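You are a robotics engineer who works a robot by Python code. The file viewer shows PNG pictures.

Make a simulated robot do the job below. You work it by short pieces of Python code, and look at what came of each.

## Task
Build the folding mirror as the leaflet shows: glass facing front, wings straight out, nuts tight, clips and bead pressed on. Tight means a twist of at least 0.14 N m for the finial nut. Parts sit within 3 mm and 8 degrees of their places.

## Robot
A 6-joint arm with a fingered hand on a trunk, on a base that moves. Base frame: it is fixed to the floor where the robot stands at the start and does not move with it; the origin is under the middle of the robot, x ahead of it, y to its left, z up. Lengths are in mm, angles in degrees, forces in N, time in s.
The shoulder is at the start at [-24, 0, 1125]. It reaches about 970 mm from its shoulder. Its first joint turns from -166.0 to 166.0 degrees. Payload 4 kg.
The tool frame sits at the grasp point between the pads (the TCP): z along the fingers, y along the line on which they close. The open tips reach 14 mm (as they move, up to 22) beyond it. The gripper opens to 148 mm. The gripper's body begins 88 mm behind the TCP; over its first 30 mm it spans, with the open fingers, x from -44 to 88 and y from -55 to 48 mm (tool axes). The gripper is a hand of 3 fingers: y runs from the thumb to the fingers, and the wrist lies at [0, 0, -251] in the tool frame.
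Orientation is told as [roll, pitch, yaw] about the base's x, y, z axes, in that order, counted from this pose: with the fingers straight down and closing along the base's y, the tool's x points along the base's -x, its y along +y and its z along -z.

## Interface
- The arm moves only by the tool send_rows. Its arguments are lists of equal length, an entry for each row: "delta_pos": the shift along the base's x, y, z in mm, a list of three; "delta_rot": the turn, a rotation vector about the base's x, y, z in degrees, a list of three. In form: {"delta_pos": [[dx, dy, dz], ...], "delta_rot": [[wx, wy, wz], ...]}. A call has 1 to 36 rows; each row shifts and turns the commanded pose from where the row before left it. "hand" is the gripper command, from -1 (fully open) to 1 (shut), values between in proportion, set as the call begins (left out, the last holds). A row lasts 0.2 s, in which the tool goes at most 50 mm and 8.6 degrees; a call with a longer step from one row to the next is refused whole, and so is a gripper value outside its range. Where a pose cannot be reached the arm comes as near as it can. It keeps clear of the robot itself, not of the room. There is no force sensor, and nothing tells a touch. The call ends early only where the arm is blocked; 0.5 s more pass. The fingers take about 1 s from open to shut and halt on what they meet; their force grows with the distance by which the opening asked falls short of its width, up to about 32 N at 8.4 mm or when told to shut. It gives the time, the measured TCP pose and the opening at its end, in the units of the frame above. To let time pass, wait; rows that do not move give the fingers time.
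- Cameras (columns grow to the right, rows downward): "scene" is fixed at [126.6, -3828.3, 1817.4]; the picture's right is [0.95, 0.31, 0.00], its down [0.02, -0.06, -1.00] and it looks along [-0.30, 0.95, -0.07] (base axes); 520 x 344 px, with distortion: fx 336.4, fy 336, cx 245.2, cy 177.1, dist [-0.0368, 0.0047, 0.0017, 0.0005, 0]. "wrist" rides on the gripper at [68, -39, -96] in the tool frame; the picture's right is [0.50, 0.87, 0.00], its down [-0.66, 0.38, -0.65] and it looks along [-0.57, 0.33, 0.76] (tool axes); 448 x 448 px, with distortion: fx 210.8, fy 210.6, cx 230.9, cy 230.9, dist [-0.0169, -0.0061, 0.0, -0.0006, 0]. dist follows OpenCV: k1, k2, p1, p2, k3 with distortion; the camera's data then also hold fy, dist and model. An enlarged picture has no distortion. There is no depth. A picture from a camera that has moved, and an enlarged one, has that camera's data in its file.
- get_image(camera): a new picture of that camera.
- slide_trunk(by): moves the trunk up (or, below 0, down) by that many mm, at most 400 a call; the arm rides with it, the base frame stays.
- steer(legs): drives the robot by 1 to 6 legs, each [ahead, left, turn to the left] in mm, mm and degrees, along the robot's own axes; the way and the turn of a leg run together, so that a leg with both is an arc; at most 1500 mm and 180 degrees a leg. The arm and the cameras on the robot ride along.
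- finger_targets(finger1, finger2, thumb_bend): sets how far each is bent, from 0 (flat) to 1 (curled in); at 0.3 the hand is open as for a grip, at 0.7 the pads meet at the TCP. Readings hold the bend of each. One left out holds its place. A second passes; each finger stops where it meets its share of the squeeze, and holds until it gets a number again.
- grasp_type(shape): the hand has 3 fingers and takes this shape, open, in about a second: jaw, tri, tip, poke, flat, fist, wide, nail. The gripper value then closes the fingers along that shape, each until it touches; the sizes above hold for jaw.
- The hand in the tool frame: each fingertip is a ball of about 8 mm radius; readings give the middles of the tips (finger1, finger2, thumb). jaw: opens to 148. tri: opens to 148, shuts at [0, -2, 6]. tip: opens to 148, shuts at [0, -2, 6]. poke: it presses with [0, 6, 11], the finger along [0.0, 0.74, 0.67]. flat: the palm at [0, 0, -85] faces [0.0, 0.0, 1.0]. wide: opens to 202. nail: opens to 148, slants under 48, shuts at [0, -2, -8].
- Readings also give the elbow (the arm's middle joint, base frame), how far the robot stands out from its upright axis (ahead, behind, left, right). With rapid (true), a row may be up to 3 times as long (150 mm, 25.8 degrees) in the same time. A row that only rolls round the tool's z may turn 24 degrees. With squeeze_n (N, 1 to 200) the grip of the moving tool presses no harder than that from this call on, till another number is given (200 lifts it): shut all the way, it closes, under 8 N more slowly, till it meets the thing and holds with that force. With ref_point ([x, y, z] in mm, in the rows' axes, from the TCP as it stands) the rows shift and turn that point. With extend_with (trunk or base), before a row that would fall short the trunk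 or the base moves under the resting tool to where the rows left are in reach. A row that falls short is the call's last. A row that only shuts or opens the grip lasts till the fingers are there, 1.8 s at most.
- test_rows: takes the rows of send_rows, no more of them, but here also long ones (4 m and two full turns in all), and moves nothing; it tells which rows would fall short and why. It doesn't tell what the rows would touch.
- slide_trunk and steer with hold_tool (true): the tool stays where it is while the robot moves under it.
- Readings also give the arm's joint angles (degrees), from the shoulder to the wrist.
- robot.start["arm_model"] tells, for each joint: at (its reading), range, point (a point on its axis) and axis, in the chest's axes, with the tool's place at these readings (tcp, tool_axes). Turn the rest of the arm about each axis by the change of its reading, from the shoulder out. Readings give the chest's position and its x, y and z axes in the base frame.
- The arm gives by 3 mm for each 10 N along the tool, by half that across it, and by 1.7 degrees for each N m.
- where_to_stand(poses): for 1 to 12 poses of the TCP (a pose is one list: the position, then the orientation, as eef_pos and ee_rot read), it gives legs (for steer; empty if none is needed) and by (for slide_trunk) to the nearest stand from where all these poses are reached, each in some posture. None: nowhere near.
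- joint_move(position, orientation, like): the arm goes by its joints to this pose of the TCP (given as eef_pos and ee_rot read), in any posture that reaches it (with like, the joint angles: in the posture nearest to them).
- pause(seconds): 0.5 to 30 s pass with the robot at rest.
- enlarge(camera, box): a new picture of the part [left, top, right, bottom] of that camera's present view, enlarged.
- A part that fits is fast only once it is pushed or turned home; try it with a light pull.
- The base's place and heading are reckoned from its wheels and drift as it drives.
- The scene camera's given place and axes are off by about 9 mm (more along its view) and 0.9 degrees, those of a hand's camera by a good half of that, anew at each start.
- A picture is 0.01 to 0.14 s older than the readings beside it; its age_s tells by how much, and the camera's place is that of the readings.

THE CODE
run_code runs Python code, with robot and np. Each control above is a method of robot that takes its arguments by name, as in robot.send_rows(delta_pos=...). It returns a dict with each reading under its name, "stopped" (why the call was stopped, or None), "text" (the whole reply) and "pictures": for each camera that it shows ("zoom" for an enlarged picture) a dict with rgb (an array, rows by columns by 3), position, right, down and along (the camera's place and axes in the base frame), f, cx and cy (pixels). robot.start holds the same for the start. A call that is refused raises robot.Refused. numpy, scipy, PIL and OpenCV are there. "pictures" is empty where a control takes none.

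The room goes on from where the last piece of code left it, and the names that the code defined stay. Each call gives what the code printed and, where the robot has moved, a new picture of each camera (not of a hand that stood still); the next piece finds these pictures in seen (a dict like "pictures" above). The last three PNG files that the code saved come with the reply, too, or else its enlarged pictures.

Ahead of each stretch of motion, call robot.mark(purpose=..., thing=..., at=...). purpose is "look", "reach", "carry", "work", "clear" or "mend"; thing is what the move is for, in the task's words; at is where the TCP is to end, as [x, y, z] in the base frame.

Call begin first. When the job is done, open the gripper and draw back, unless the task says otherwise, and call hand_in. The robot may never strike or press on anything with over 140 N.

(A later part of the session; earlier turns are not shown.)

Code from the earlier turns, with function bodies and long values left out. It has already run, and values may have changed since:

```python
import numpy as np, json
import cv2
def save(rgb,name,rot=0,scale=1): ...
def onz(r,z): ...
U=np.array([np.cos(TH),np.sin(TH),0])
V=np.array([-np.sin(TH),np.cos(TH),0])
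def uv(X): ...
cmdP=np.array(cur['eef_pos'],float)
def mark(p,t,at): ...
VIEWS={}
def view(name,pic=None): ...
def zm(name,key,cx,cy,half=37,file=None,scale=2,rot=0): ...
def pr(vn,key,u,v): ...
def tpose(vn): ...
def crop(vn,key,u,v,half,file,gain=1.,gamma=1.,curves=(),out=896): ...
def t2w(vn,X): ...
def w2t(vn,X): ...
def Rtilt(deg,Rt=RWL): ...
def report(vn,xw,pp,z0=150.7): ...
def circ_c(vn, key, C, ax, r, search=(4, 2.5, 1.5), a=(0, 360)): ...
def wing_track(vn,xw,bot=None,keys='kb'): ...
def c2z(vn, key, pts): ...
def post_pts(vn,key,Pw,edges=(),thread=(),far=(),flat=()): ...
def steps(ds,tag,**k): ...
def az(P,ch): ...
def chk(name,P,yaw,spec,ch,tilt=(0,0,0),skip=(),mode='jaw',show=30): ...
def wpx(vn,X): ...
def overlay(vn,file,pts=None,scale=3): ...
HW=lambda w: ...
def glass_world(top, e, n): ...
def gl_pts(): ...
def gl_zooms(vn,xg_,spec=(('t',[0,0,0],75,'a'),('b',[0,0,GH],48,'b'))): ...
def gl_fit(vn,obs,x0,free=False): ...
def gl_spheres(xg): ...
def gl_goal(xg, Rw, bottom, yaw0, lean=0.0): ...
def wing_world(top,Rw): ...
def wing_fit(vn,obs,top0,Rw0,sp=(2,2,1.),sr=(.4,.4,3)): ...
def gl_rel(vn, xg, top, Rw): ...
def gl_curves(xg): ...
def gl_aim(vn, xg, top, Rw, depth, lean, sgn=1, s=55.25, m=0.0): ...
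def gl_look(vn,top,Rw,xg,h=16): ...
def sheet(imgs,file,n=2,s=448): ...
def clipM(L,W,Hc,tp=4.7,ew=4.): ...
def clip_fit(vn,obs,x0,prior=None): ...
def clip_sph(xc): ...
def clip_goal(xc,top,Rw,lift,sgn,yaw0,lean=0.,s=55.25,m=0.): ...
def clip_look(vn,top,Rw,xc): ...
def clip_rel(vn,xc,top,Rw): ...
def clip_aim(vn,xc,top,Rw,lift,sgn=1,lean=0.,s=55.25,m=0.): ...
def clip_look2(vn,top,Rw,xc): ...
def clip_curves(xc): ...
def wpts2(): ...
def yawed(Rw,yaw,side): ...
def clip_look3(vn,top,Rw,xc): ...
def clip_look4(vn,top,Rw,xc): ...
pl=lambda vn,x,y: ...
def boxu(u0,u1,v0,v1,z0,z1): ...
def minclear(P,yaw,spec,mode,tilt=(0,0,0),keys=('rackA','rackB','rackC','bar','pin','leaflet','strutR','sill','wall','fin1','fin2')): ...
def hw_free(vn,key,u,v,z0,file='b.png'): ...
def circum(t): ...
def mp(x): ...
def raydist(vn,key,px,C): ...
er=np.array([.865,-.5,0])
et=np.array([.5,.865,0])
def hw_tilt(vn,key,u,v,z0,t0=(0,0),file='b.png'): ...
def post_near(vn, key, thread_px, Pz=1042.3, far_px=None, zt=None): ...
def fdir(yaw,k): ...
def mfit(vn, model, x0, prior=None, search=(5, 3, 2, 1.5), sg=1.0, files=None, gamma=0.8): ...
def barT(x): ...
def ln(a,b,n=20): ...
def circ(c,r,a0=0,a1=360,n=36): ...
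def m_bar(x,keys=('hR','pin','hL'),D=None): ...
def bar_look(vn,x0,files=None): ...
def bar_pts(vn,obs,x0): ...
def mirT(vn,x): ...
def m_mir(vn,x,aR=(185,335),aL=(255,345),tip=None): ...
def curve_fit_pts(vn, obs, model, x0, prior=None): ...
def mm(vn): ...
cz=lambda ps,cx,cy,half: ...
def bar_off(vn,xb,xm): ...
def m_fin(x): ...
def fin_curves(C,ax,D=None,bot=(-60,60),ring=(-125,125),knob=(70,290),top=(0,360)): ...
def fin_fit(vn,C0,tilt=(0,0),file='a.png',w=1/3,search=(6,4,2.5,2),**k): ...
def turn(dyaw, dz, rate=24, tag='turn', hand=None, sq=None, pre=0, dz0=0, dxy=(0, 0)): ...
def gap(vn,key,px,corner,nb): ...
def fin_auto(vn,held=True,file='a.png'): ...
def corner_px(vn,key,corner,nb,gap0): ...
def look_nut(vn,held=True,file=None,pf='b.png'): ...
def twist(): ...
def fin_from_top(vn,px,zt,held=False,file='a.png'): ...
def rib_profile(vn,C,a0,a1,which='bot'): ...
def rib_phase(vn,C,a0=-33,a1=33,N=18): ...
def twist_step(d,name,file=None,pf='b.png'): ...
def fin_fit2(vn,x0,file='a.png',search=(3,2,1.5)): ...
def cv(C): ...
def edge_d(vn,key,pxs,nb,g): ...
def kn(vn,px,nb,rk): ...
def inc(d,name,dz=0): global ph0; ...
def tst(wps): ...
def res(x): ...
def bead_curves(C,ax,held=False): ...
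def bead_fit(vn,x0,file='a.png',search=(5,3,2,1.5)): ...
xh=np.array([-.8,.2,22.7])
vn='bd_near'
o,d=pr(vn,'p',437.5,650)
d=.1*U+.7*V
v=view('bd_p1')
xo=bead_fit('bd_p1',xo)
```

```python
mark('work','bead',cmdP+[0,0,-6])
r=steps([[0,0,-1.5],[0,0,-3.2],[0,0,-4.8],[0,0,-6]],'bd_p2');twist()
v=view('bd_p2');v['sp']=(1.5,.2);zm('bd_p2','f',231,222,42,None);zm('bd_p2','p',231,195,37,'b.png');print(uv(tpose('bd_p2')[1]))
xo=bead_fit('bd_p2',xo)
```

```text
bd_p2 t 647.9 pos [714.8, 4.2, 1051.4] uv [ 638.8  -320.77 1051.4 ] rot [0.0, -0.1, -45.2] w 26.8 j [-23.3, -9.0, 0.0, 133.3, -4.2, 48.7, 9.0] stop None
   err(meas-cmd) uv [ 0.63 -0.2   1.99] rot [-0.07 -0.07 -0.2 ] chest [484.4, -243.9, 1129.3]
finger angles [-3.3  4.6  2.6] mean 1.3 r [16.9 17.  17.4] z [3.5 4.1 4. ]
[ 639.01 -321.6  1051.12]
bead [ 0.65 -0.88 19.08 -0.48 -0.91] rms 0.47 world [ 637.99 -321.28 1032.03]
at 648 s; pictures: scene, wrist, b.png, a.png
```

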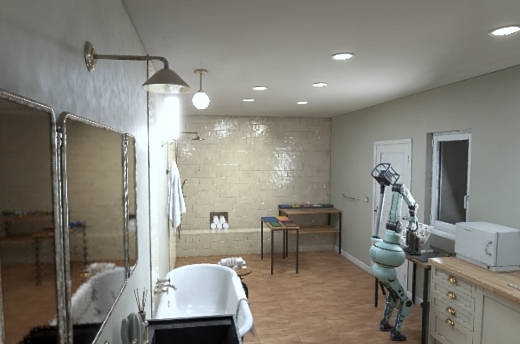

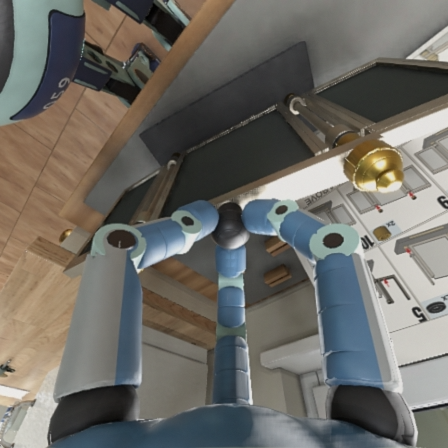

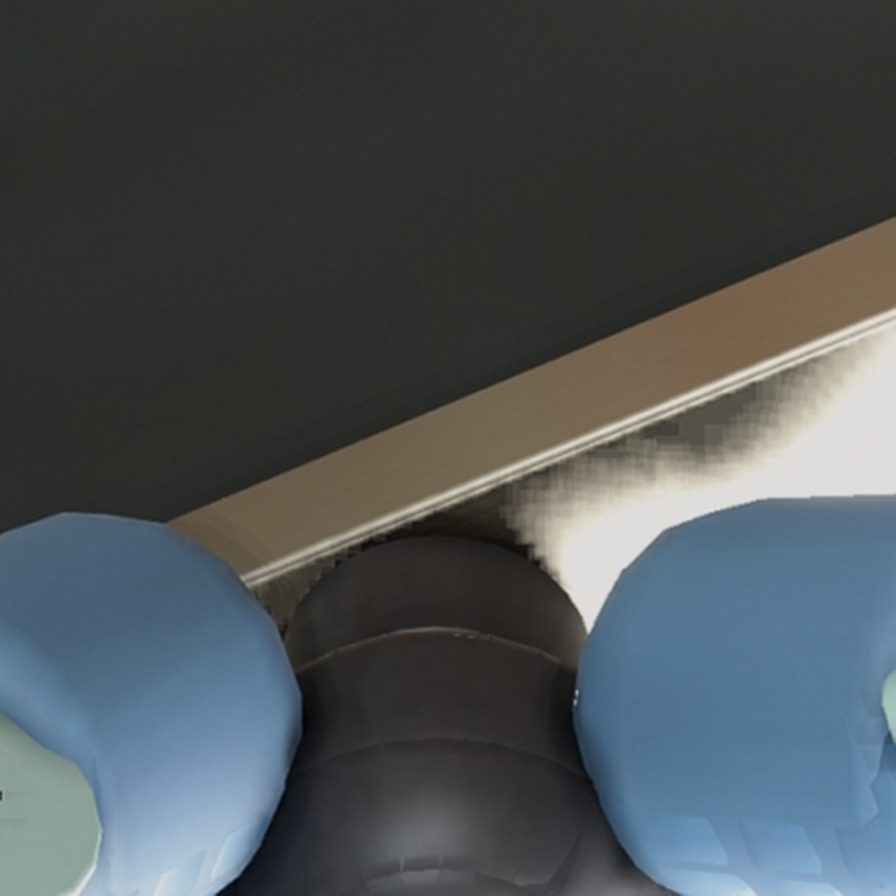

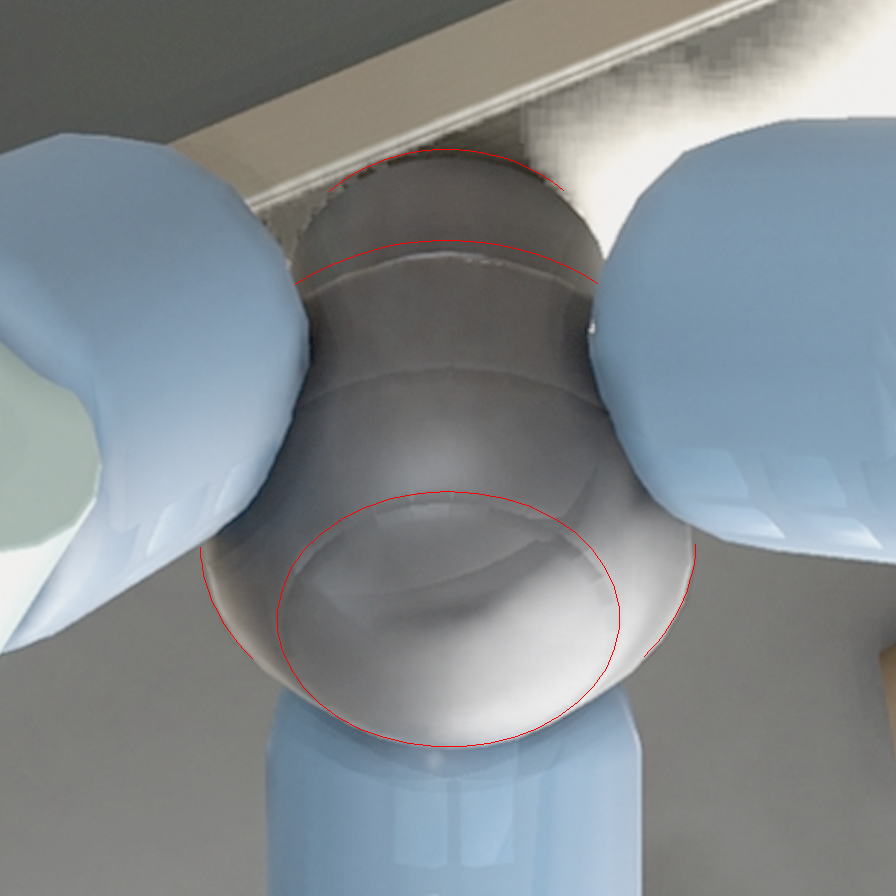

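```python
xo=bead_fit('bd_p2',np.r_[-.35,-.2,20.3,-.5,.3],search=(3,2,1.5))
def bgap(vn,pe,pf,C):
    # height of the foot over the bar from the distance between the bar's edge line (pe) and the foot's rim (pf)
    N=t2w(vn,C[:3]);out=[]
    for g in (0,1,2,3):
        P=[onz(pr(vn,'p',*p),N[2]-g)[:2] for p in pe];t=P[1]-P[0];t/=np.linalg.norm(t);n=np.array([-t[1],t[0]])
        dd=min(abs((onz(pr(vn,'p',*p),N[2])[:2]-P[0])@n) for p in pf);out.append(round(dd,2))
    return out
crop('bd_p2','p',400,550,130,'b.png',gamma=.6)
print(bgap('bd_p2',[(255,579),(885,314)],[(350,560),(370,549),(390,542),(410,537)],xo))
print(bgap('bd_p1',[(235,557),(885,287)],[(350,547),(370,536),(390,529),(410,525)],np.array([-.3,-.14,21.54])))
print(bgap('bd_near',[(140,505),(885,190)],[(350,547),(370,536),(390,529),(410,525)],np.array([-.3,-.14,21.54])))
```

```text
bead [-0.57 -0.15 20.59 -0.01 -0.09] rms 0.44 world [ 639.06 -322.21 1030.53]
[np.float64(1.07), np.float64(0.51), np.float64(0.02), np.float64(0.35)]
[np.float64(2.04), np.float64(1.49), np.float64(0.95), np.float64(0.4)]
[np.float64(7.29), np.float64(6.78), np.float64(6.27), np.float64(5.76)]
at 648 s; pictures: a.png, b.png
```

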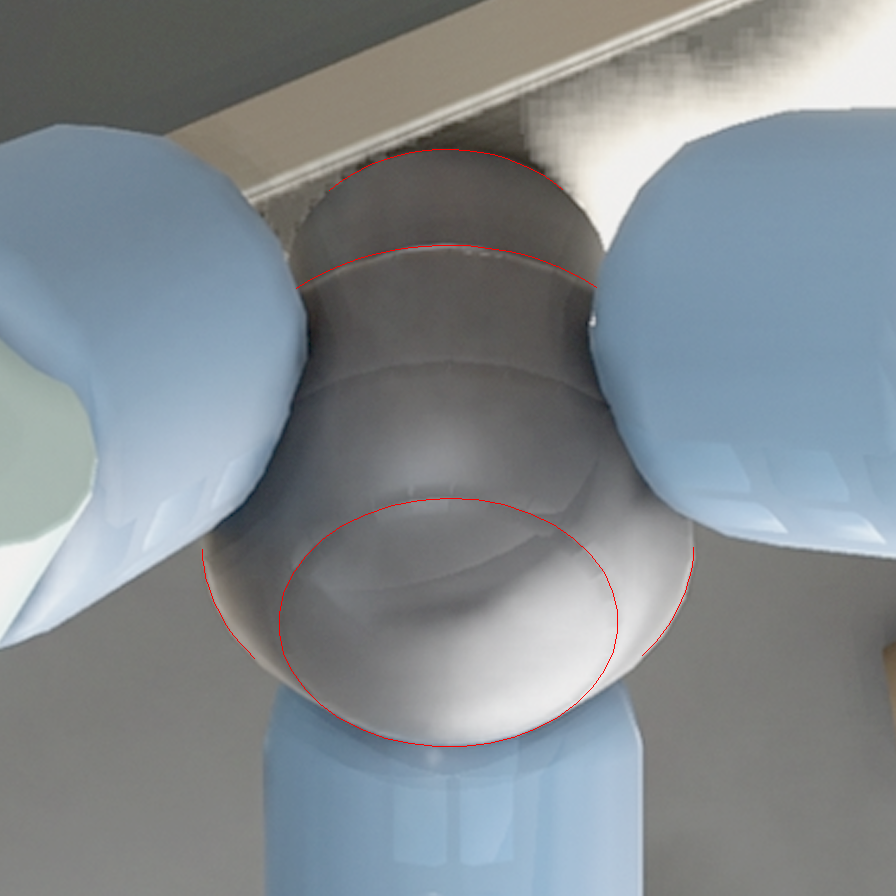

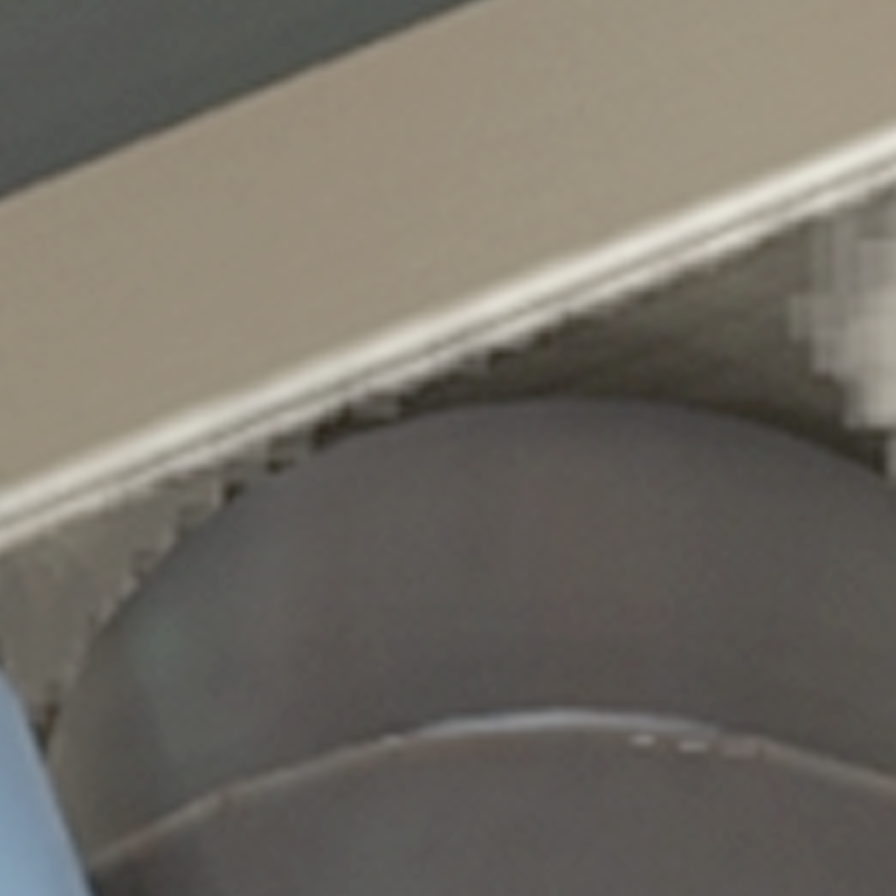

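```python
mark('work','bead',cmdP+[0,0,-2.5])
r=steps([[0,0,-1.3],[0,0,-2.5],[0,0,-2.5]],'bd_p3')
v=view('bd_p3');v['sp']=(1.5,.2);zm('bd_p3','p',231,195,37,'c.png')
mark('work','bead',cmdP+[0,0,10])
r=steps([[0,0,3],[0,0,6],[0,0,8.3],[0,0,10]],'bd_pull');twist()
v=view('bd_pull');v['sp']=(1.5,.2);zm('bd_pull','f',231,222,42,None);zm('bd_pull','p',231,195,37,'b.png');print(uv(tpose('bd_pull')[1]))
xo=bead_fit('bd_pull',np.r_[xh,-.3,.3],search=(6,4,2,1.5))
```

```text
bd_p3 t 648.5 pos [714.5, 3.5, 1049.9] uv [ 638.21 -321.26 1049.9 ] rot [0.0, -0.1, -45.2] w 26.9 j [-23.2, -8.9, 0.0, 133.3, -4.1, 48.6, 8.9] stop None
   err(meas-cmd) uv [ 0.04 -0.69  2.99] rot [-0.07 -0.07 -0.2 ] chest [484.0, -244.1, 1129.3]
bd_pull t 649.7 pos [714.7, 4.0, 1053.1] uv [ 638.62 -320.9  1053.1 ] rot [-0.2, -0.1, -45.2] w 26.8 j [-23.1, -9.2, 0.0, 133.0, -4.1, 49.4, 8.7] stop None
   err(meas-cmd) uv [ 0.45 -0.34 -3.81] rot [-0.21  0.07 -0.2 ] chest [484.5, -243.5, 1129.2]
finger angles [-3.3  4.6 -0.3] mean 0.3 r [16.9 17.  17.6] z [3.5 4.1 3.7]
[ 638.4  -321.28 1053.75]
bead [-0.42 -0.38 21.62 -0.04  0.08] rms 0.38 world [ 638.11 -321.85 1032.13]
at 650 s; pictures: scene, wrist, c.png, b.png, a.png
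```

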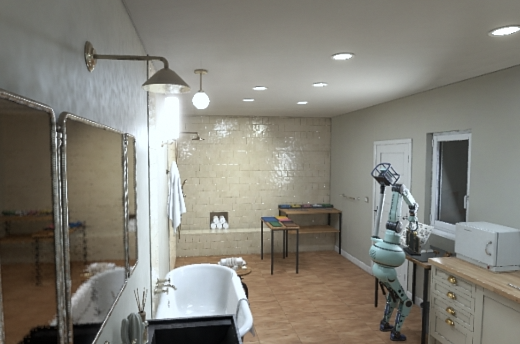

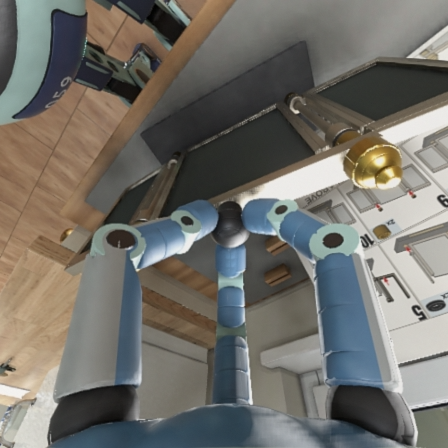

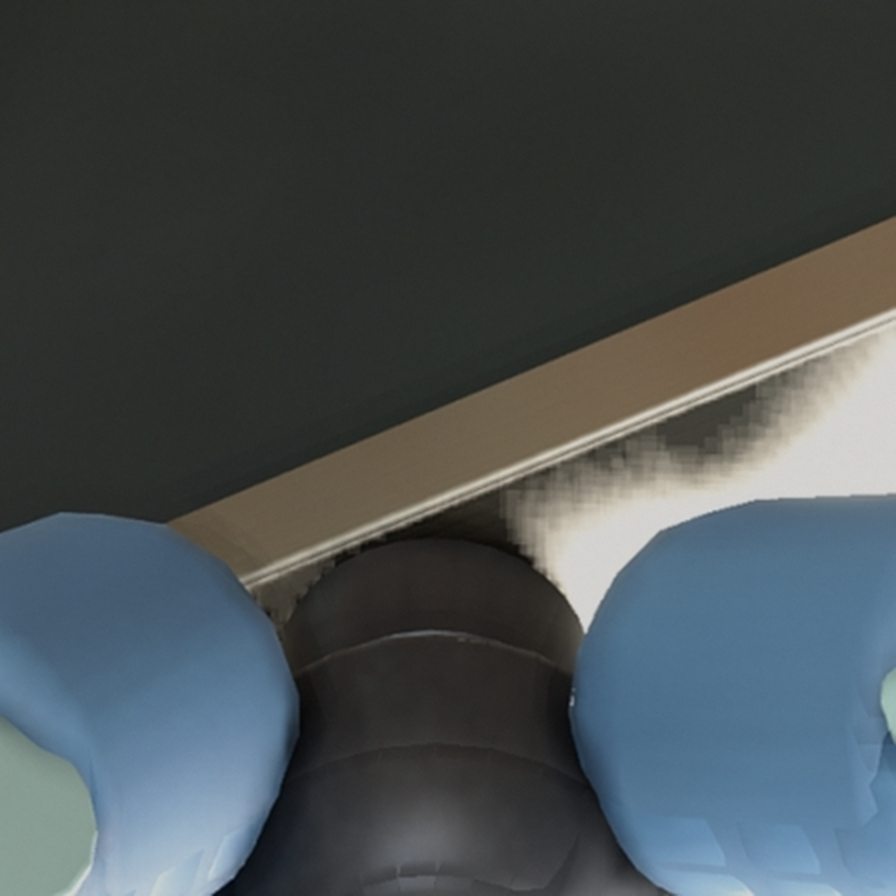

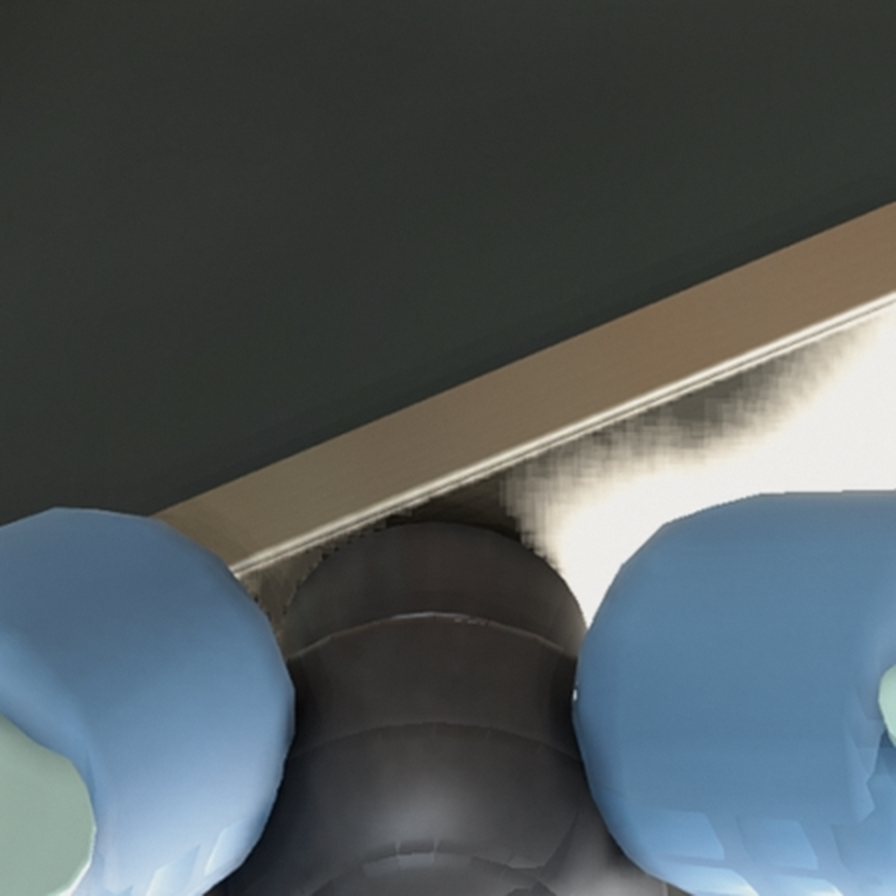

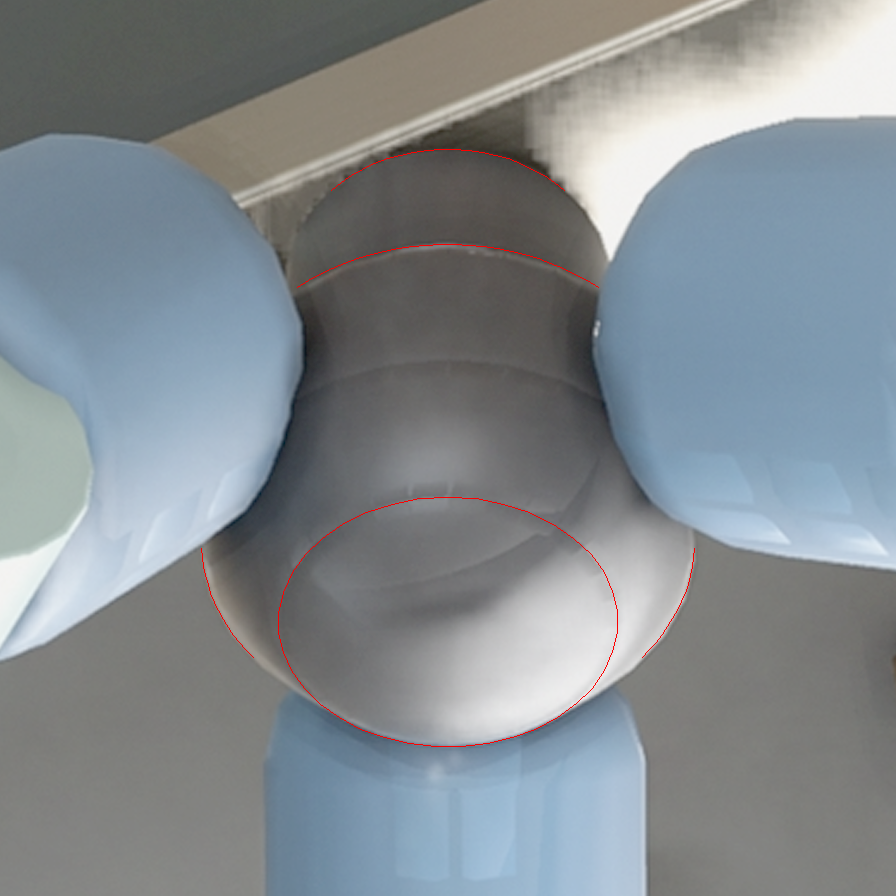

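```python
print(bgap('bd_pull',[(240,571),(885,299)],[(350,545),(370,534),(390,527),(410,523)],xo))
mark('work','bead',cmdP+[0,0,3])
r=steps([[0,0,1.5],[0,0,3]],'bd_pull2');twist()
v=view('bd_pull2');v['sp']=(1.5,.2);zm('bd_pull2','f',231,222,42,None);zm('bd_pull2','p',231,195,37,'b.png');print(uv(tpose('bd_pull2')[1]))
xo=bead_fit('bd_pull2',xo,search=(6,4,2,1.5))
```

```text
[np.float64(1.04), np.float64(0.48), np.float64(0.01), np.float64(0.29)]
bd_pull2 t 650.4 pos [714.7, 4.1, 1058.5] uv [ 638.66 -320.81 1058.5 ] rot [0.0, -0.1, -45.2] w 26.0 j [-23.2, -9.7, 0.0, 132.6, -4.0, 50.2, 8.6] stop None
   err(meas-cmd) uv [ 0.49 -0.25 -1.41] rot [-0.07 -0.07 -0.2 ] chest [484.4, -243.7, 1129.3]
finger angles [-3.3  4.6 -0.3] mean 0.3 r [16.9 17.  17.6] z [3.5 4.1 3.7]
[ 638.94 -321.5  1058.75]
bead [-0.37 -0.46 21.47 -0.01  0.27] rms 0.43 world [ 638.62 -322.01 1037.28]
at 650 s; pictures: scene, wrist, b.png, a.png
```

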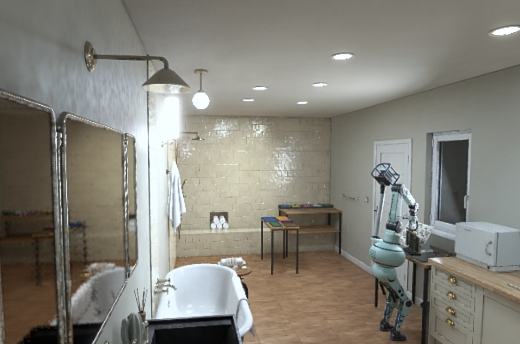

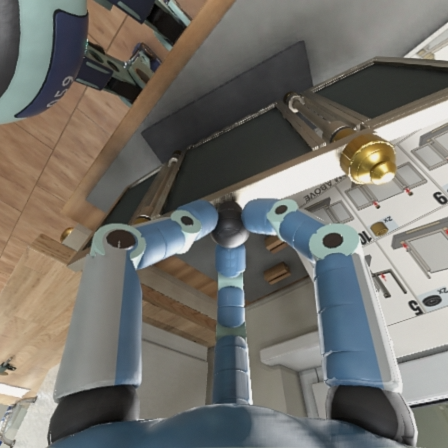

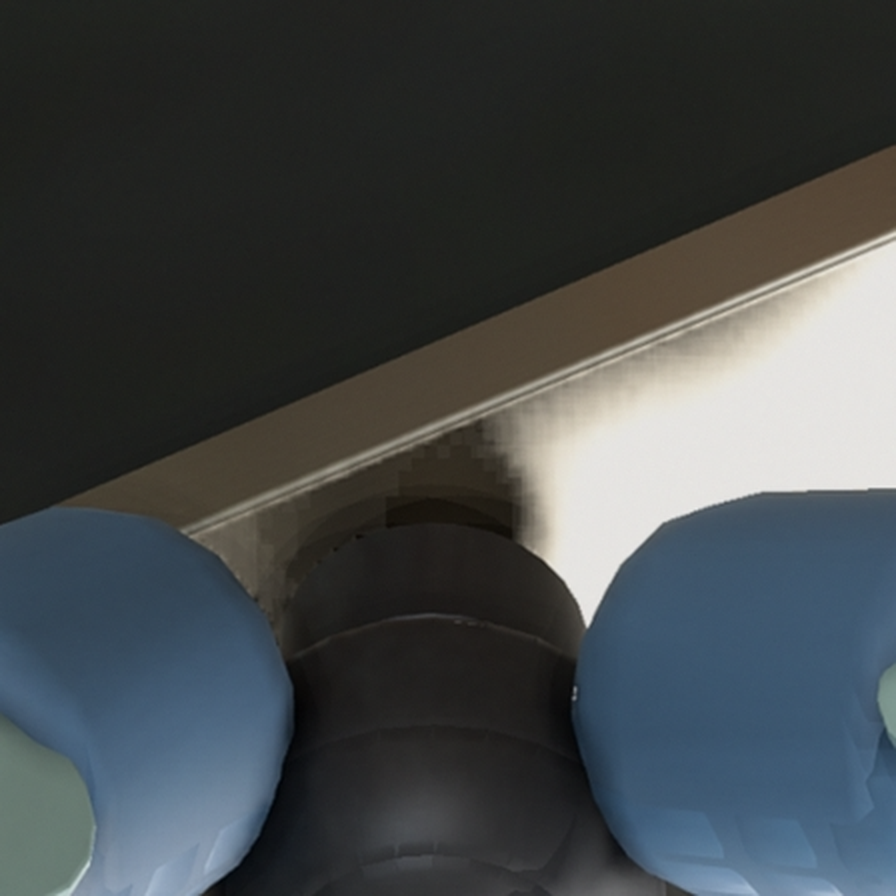

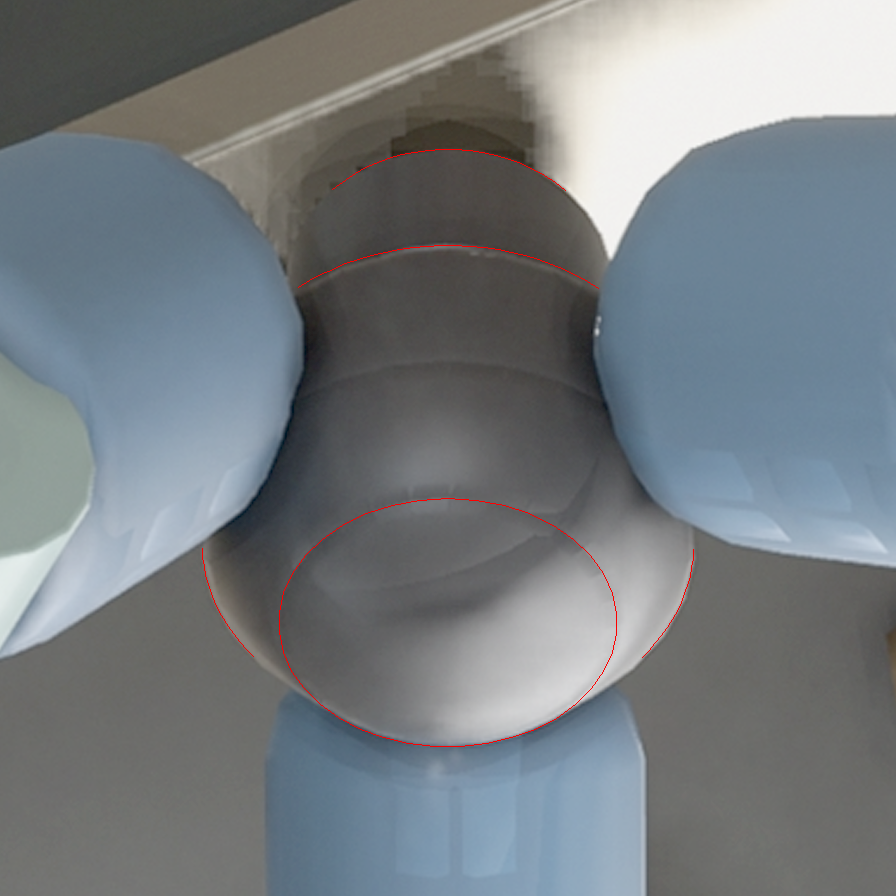

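```python
print('gap-dist now',bgap('bd_pull2',[(195,532),(885,238)],[(350,545),(370,534),(390,527),(410,523)],xo),cmdP[2])
mark('mend','bead',cmdP+[0,0,6])
r=steps([[0,0,3],[0,0,6]],'bd_clear')
v=view('bd_clear');v['sp']=(1.5,.2);zm('bd_clear','p',231,195,37,'b.png');print(uv(tpose('bd_clear')[1]))
```

```text
gap-dist now [np.float64(4.39), np.float64(3.86), np.float64(3.33), np.float64(2.8)] 1059.914328045766
bd_clear t 651.1 pos [714.6, 4.8, 1063.4] uv [ 638.89 -320.14 1063.4 ] rot [-0.1, -0.1, -45.2] w 26.0 j [-23.3, -10.2, 0.0, 132.1, -4.0, 51.2, 8.7] stop None
   err(meas-cmd) uv [ 0.72  0.42 -2.51] rot [-0.14  0.   -0.2 ] chest [484.4, -243.6, 1129.2]
[ 638.67 -320.64 1063.39]
at 651 s; pictures: scene, wrist, b.png
```

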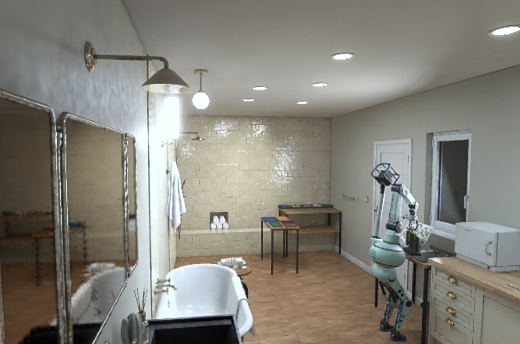

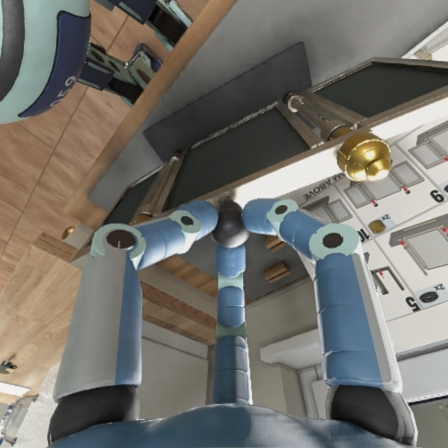

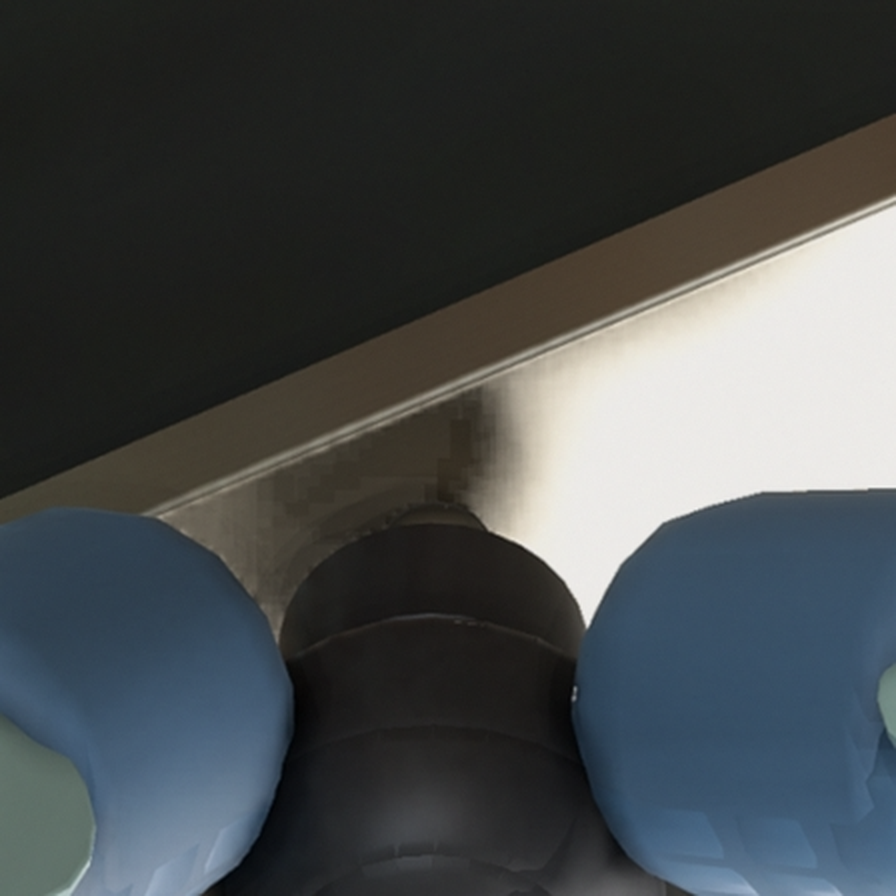

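```python
z0=cmdP[2]
mark('mend','bead',np.r_[cmdP[:2],1046.4])
r=steps([[0,0,z-z0] for z in (z0+2.5,z0+2.5,1066,1063,1060,1057,1054,1051.5,1049.3,1047.5,1046.4,1046.4)],'bd_p4');twist()
v=view('bd_p4');v['sp']=(1.5,.2);zm('bd_p4','f',231,222,42,None);zm('bd_p4','p',231,195,37,'b.png');print(uv(tpose('bd_p4')[1]))
```

```text
bd_p4 t 653.7 pos [713.9, 4.1, 1050.3] uv [ 637.95 -320.45 1050.3 ] rot [0.0, -0.1, -45.2] w 27.7 j [-23.2, -8.9, 0.0, 133.4, -4.2, 48.5, 8.8] stop None
   err(meas-cmd) uv [-0.22  0.12  3.9 ] rot [-0.07 -0.07 -0.2 ] chest [484.2, -244.1, 1129.3]
finger angles [-3.   4.6  0.3] mean 0.7 r [17.6 17.  16.4] z [3.6 4.1 3.6]
[ 638.18 -321.24 1050.19]
at 654 s; pictures: scene, wrist, b.png
```

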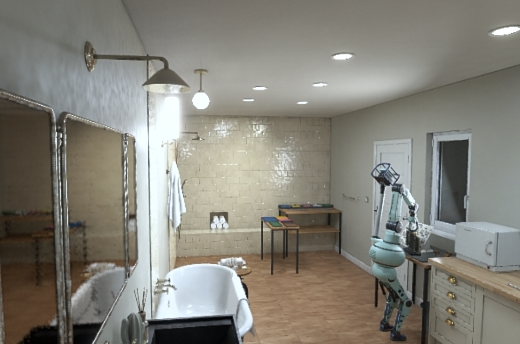

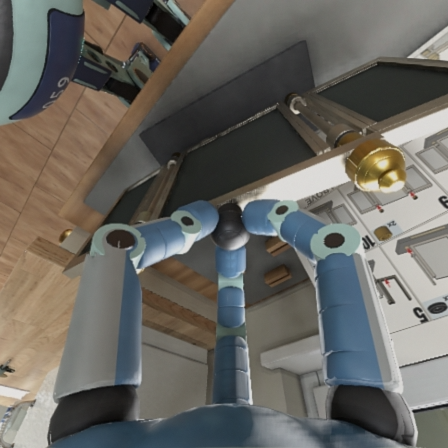

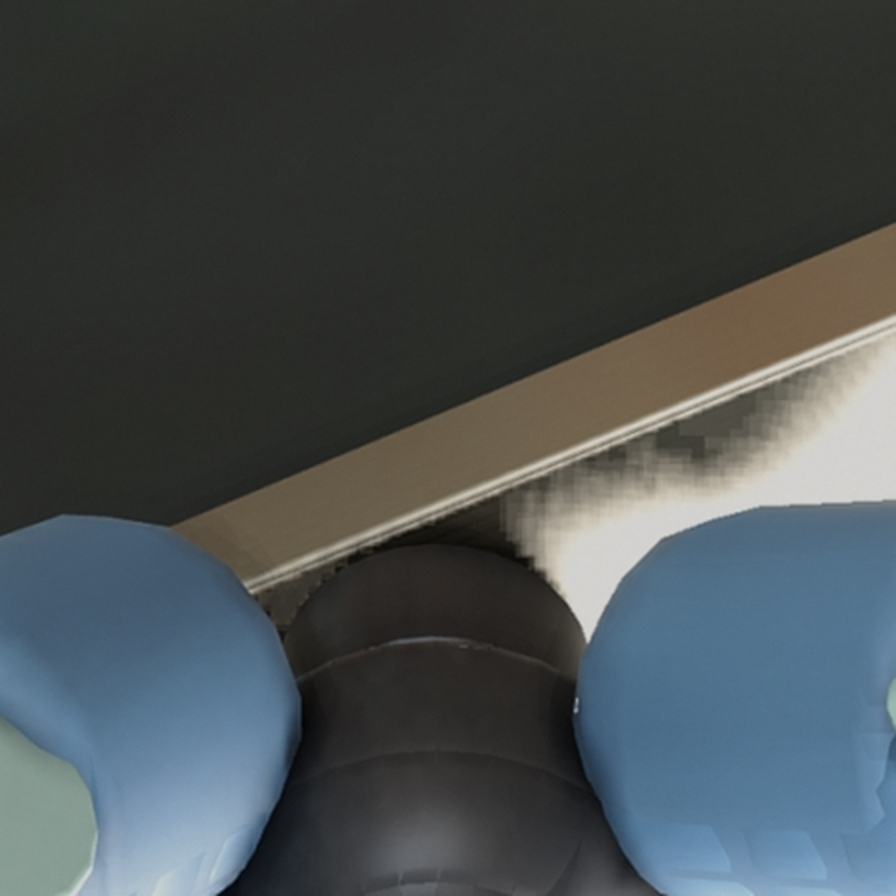

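```python
z0=cmdP[2]
mark('work','bead',np.r_[cmdP[:2],1055.8])
r=steps([[0,0,z-z0] for z in (1049.5,1052.5,1054.5,1055.8)],'bd_pull3');twist()
v=view('bd_pull3');v['sp']=(1.5,.2);zm('bd_pull3','f',231,222,42,None);zm('bd_pull3','p',231,195,37,'b.png');print(uv(tpose('bd_pull3')[1]))
xo=bead_fit('bd_pull3',xo,search=(6,4,2,1.5))
```

```text
bd_pull3 t 654.8 pos [713.8, 3.7, 1052.6] uv [ 637.68 -320.76 1052.6 ] rot [-0.2, -0.1, -45.2] w 27.5 j [-23.2, -9.2, 0.0, 133.1, -4.1, 49.2, 8.7] stop None
   err(meas-cmd) uv [-0.49 -0.19 -3.2 ] rot [-0.21  0.07 -0.2 ] chest [484.5, -243.5, 1129.2]
finger angles [-2.4  4.6 -1.6] mean 0.2 r [17.  17.  17.8] z [4.1 4.1 4.9]
[ 638.18 -320.97 1052.77]
bead [-0.38 -0.22 21.11 -0.01  0.45] rms 0.4 world [ 638.06 -321.46 1031.66]
at 655 s; pictures: scene, wrist, b.png, a.png
```

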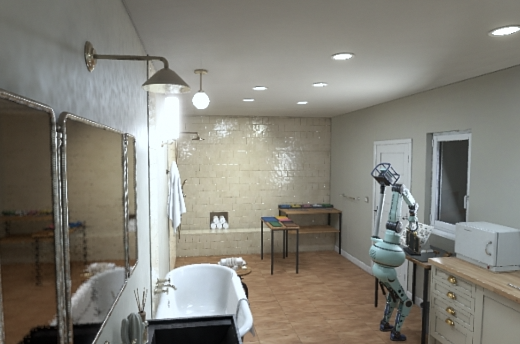

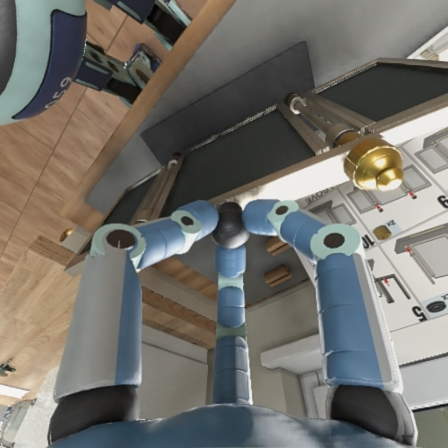

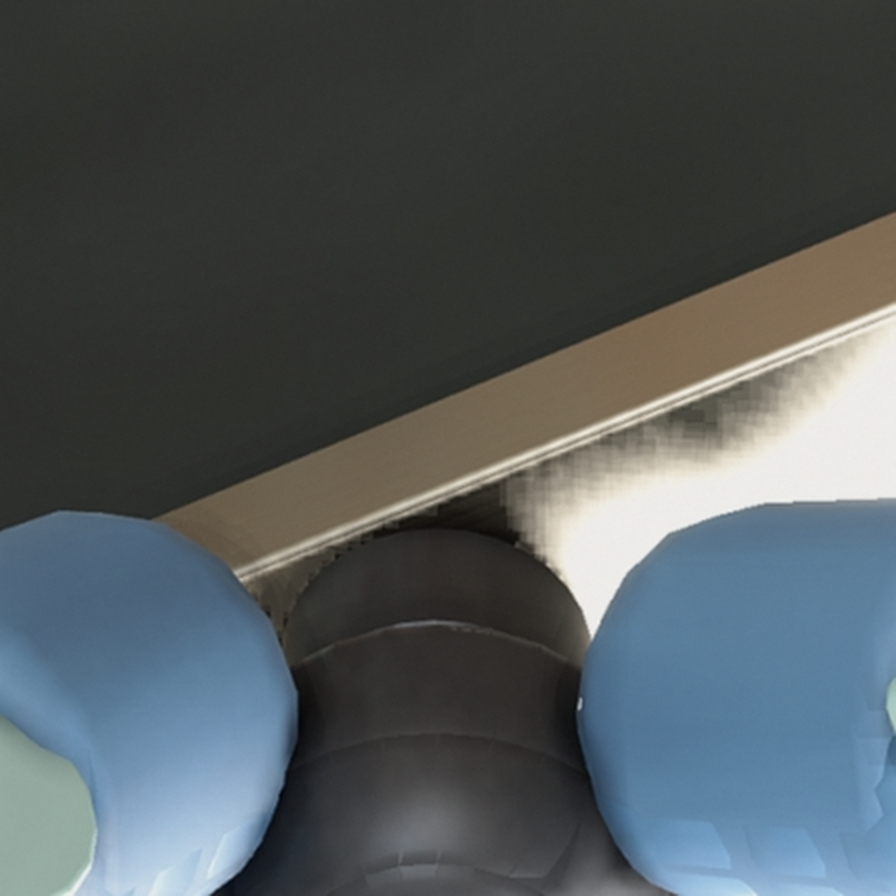

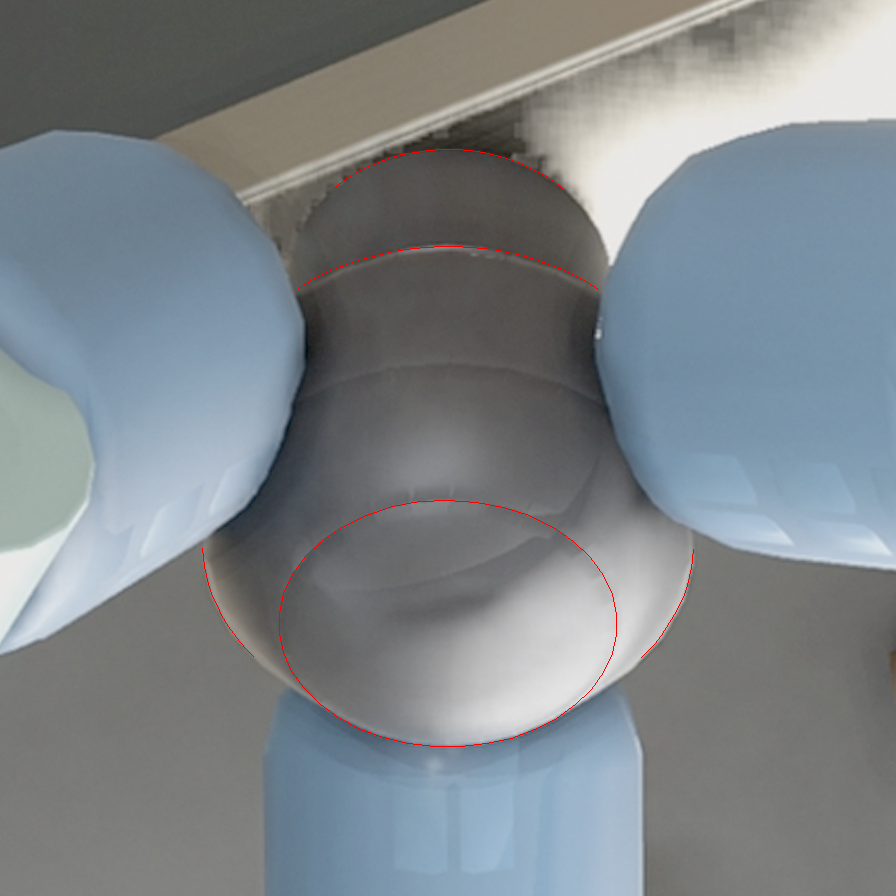

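```python
print(bgap('bd_pull3',[(243,577),(885,308)],[(350,553),(370,541),(390,534),(410,530)],xo))
zm('bd_pull3','L',352,150,37,'a.png')
# bar edge relative to the left nut and to the base, in the plain pictures
def sub(im,tm,c0,s=8):
    r_=cv2.matchTemplate(im,tm,cv2.TM_CCOEFF_NORMED);y,x_=np.unravel_index(r_.argmax(),r_.shape);return np.array([x_,y])/s,r_.max()
def up(k,box,s=8):
    im=VIEWS[k]['pic']['rgb'][box[1]:box[3],box[0]:box[2]];return cv2.resize(np.sqrt(im.astype(np.float32)/255),None,fx=s,fy=s,interpolation=cv2.INTER_CUBIC)
ref='bd_pull3'
for k in ['bd_near','bd_on','bd_p1','bd_p2','bd_p3','bd_pull','bd_pull2','bd_clear','bd_p4','bd_pull3']:
    pn,q1=sub(up(k,(330,120,420,210)),up(ref,(352,145,400,190)),0);pn=pn+[330-352,120-145]
    pk,q2=sub(up(k,(270,75,325,130)),up(ref,(284,92,308,116)),0);pk=pk+[270-284,75-92]
    g=VIEWS[k]['pic']['rgb'].astype(float).mean(-1);ys=[]
    for x_ in range(290,330,2):
        yc=int(round(173-(x_-290)*.42+pn[1]));col=g[yc-9:yc+6,x_];dcol=np.diff(col);j=dcol.argmax();a=max(j-1,0);w_=np.clip(dcol[a:j+2],0,None);ys.append(yc-9+.5+(np.arange(a,a+len(w_))*w_).sum()/w_.sum()+(x_-290)*.42)
    print(k,'nut',pn,round(q1,2),'knuckle',pk,round(q2,2),'edge',np.round(np.median(ys),2),'edge-nut',np.round(np.median(ys)-pn[1]-.42*pn[0],2),'tp z',tpose(k)[1][2].round(1),'cmd',VIEWS[k]['cmdP'][2].round(1))
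```

```text
[np.float64(1.01), np.float64(0.45), np.float64(0.04), np.float64(0.34)]
bd_near nut [-10.62  -9.62] 0.81 knuckle [-2.   -2.12] 0.96 edge 163.16 edge-nut 177.25 tp z 1064.4 cmd 1067.4
bd_on nut [-7.62 -3.75] 0.91 knuckle [-2.   -0.38] 0.98 edge 168.05 edge-nut 175.0 tp z 1059.1 cmd 1060.4
bd_p1 nut [-3.25 -0.5 ] 0.97 knuckle [-1.    0.25] 0.98 edge 171.56 edge-nut 173.43 tp z 1054.2 cmd 1055.4
bd_p2 nut [0.   1.75] 0.99 knuckle [-0.62  0.38] 0.98 edge 173.87 edge-nut 172.12 tp z 1051.1 cmd 1049.4
bd_p3 nut [0.5 1.5] 0.98 knuckle [-0.75  0.12] 0.99 edge 173.88 edge-nut 172.17 tp z 1050.7 cmd 1046.9
bd_pull nut [-0.75 -1.5 ] 0.99 knuckle [-0.25 -0.5 ] 0.98 edge 172.4 edge-nut 174.21 tp z 1053.8 cmd 1056.9
bd_pull2 nut [-5.62 -5.5 ] 0.93 knuckle [-1.5  -1.62] 0.98 edge 167.0 edge-nut 174.86 tp z 1058.8 cmd 1059.9
bd_clear nut [-10.12  -8.25] 0.83 knuckle [-2.25 -1.75] 0.97 edge 164.0 edge-nut 176.51 tp z 1063.4 cmd 1065.9
bd_p4 nut [2.25 1.38] 0.98 knuckle [ 0.   -0.12] 0.99 edge 174.5 edge-nut 172.18 tp z 1050.2 cmd 1046.4
bd_pull3 nut [0. 0.] 1.0 knuckle [0. 0.] 1.0 edge 173.78 edge-nut 173.78 tp z 1052.8 cmd 1055.8
at 655 s; pictures: a.png
```

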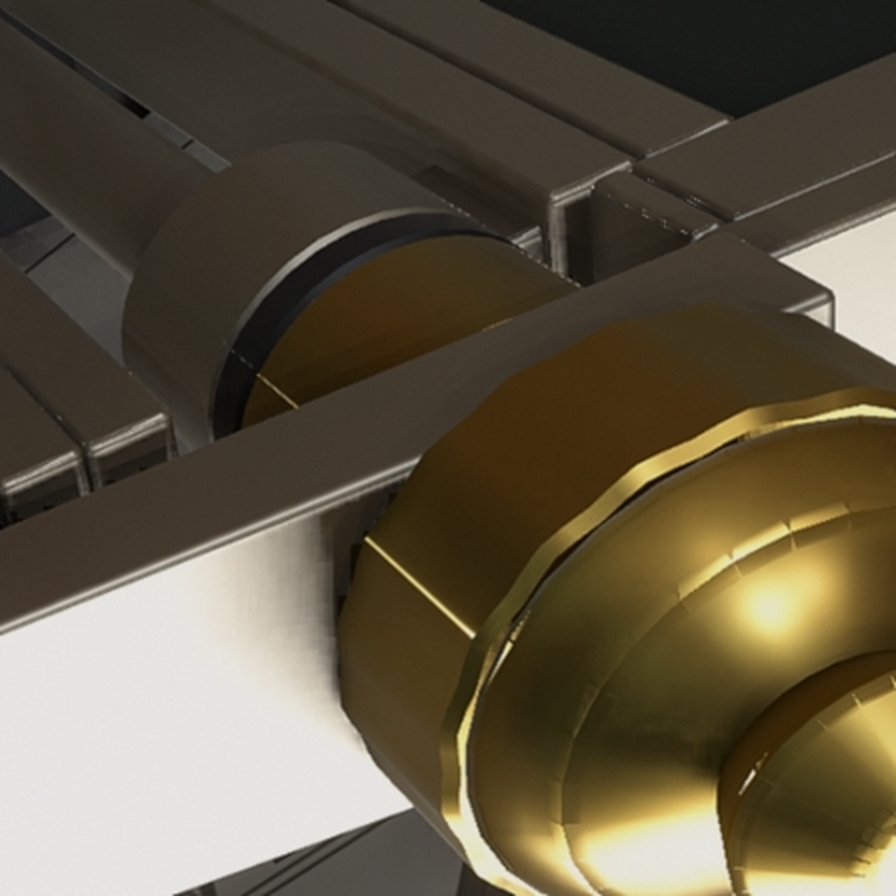

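```python
zm('bd_pull3','WL',400,100,48,'a.png');zm('bd_pull3','WR',115,225,60,'b.png')
save(VIEWS['f2_h2']['pic']['rgb'],'c.png',scale=2)
```

```text
at 655 s; pictures: a.png, b.png, c.png
```

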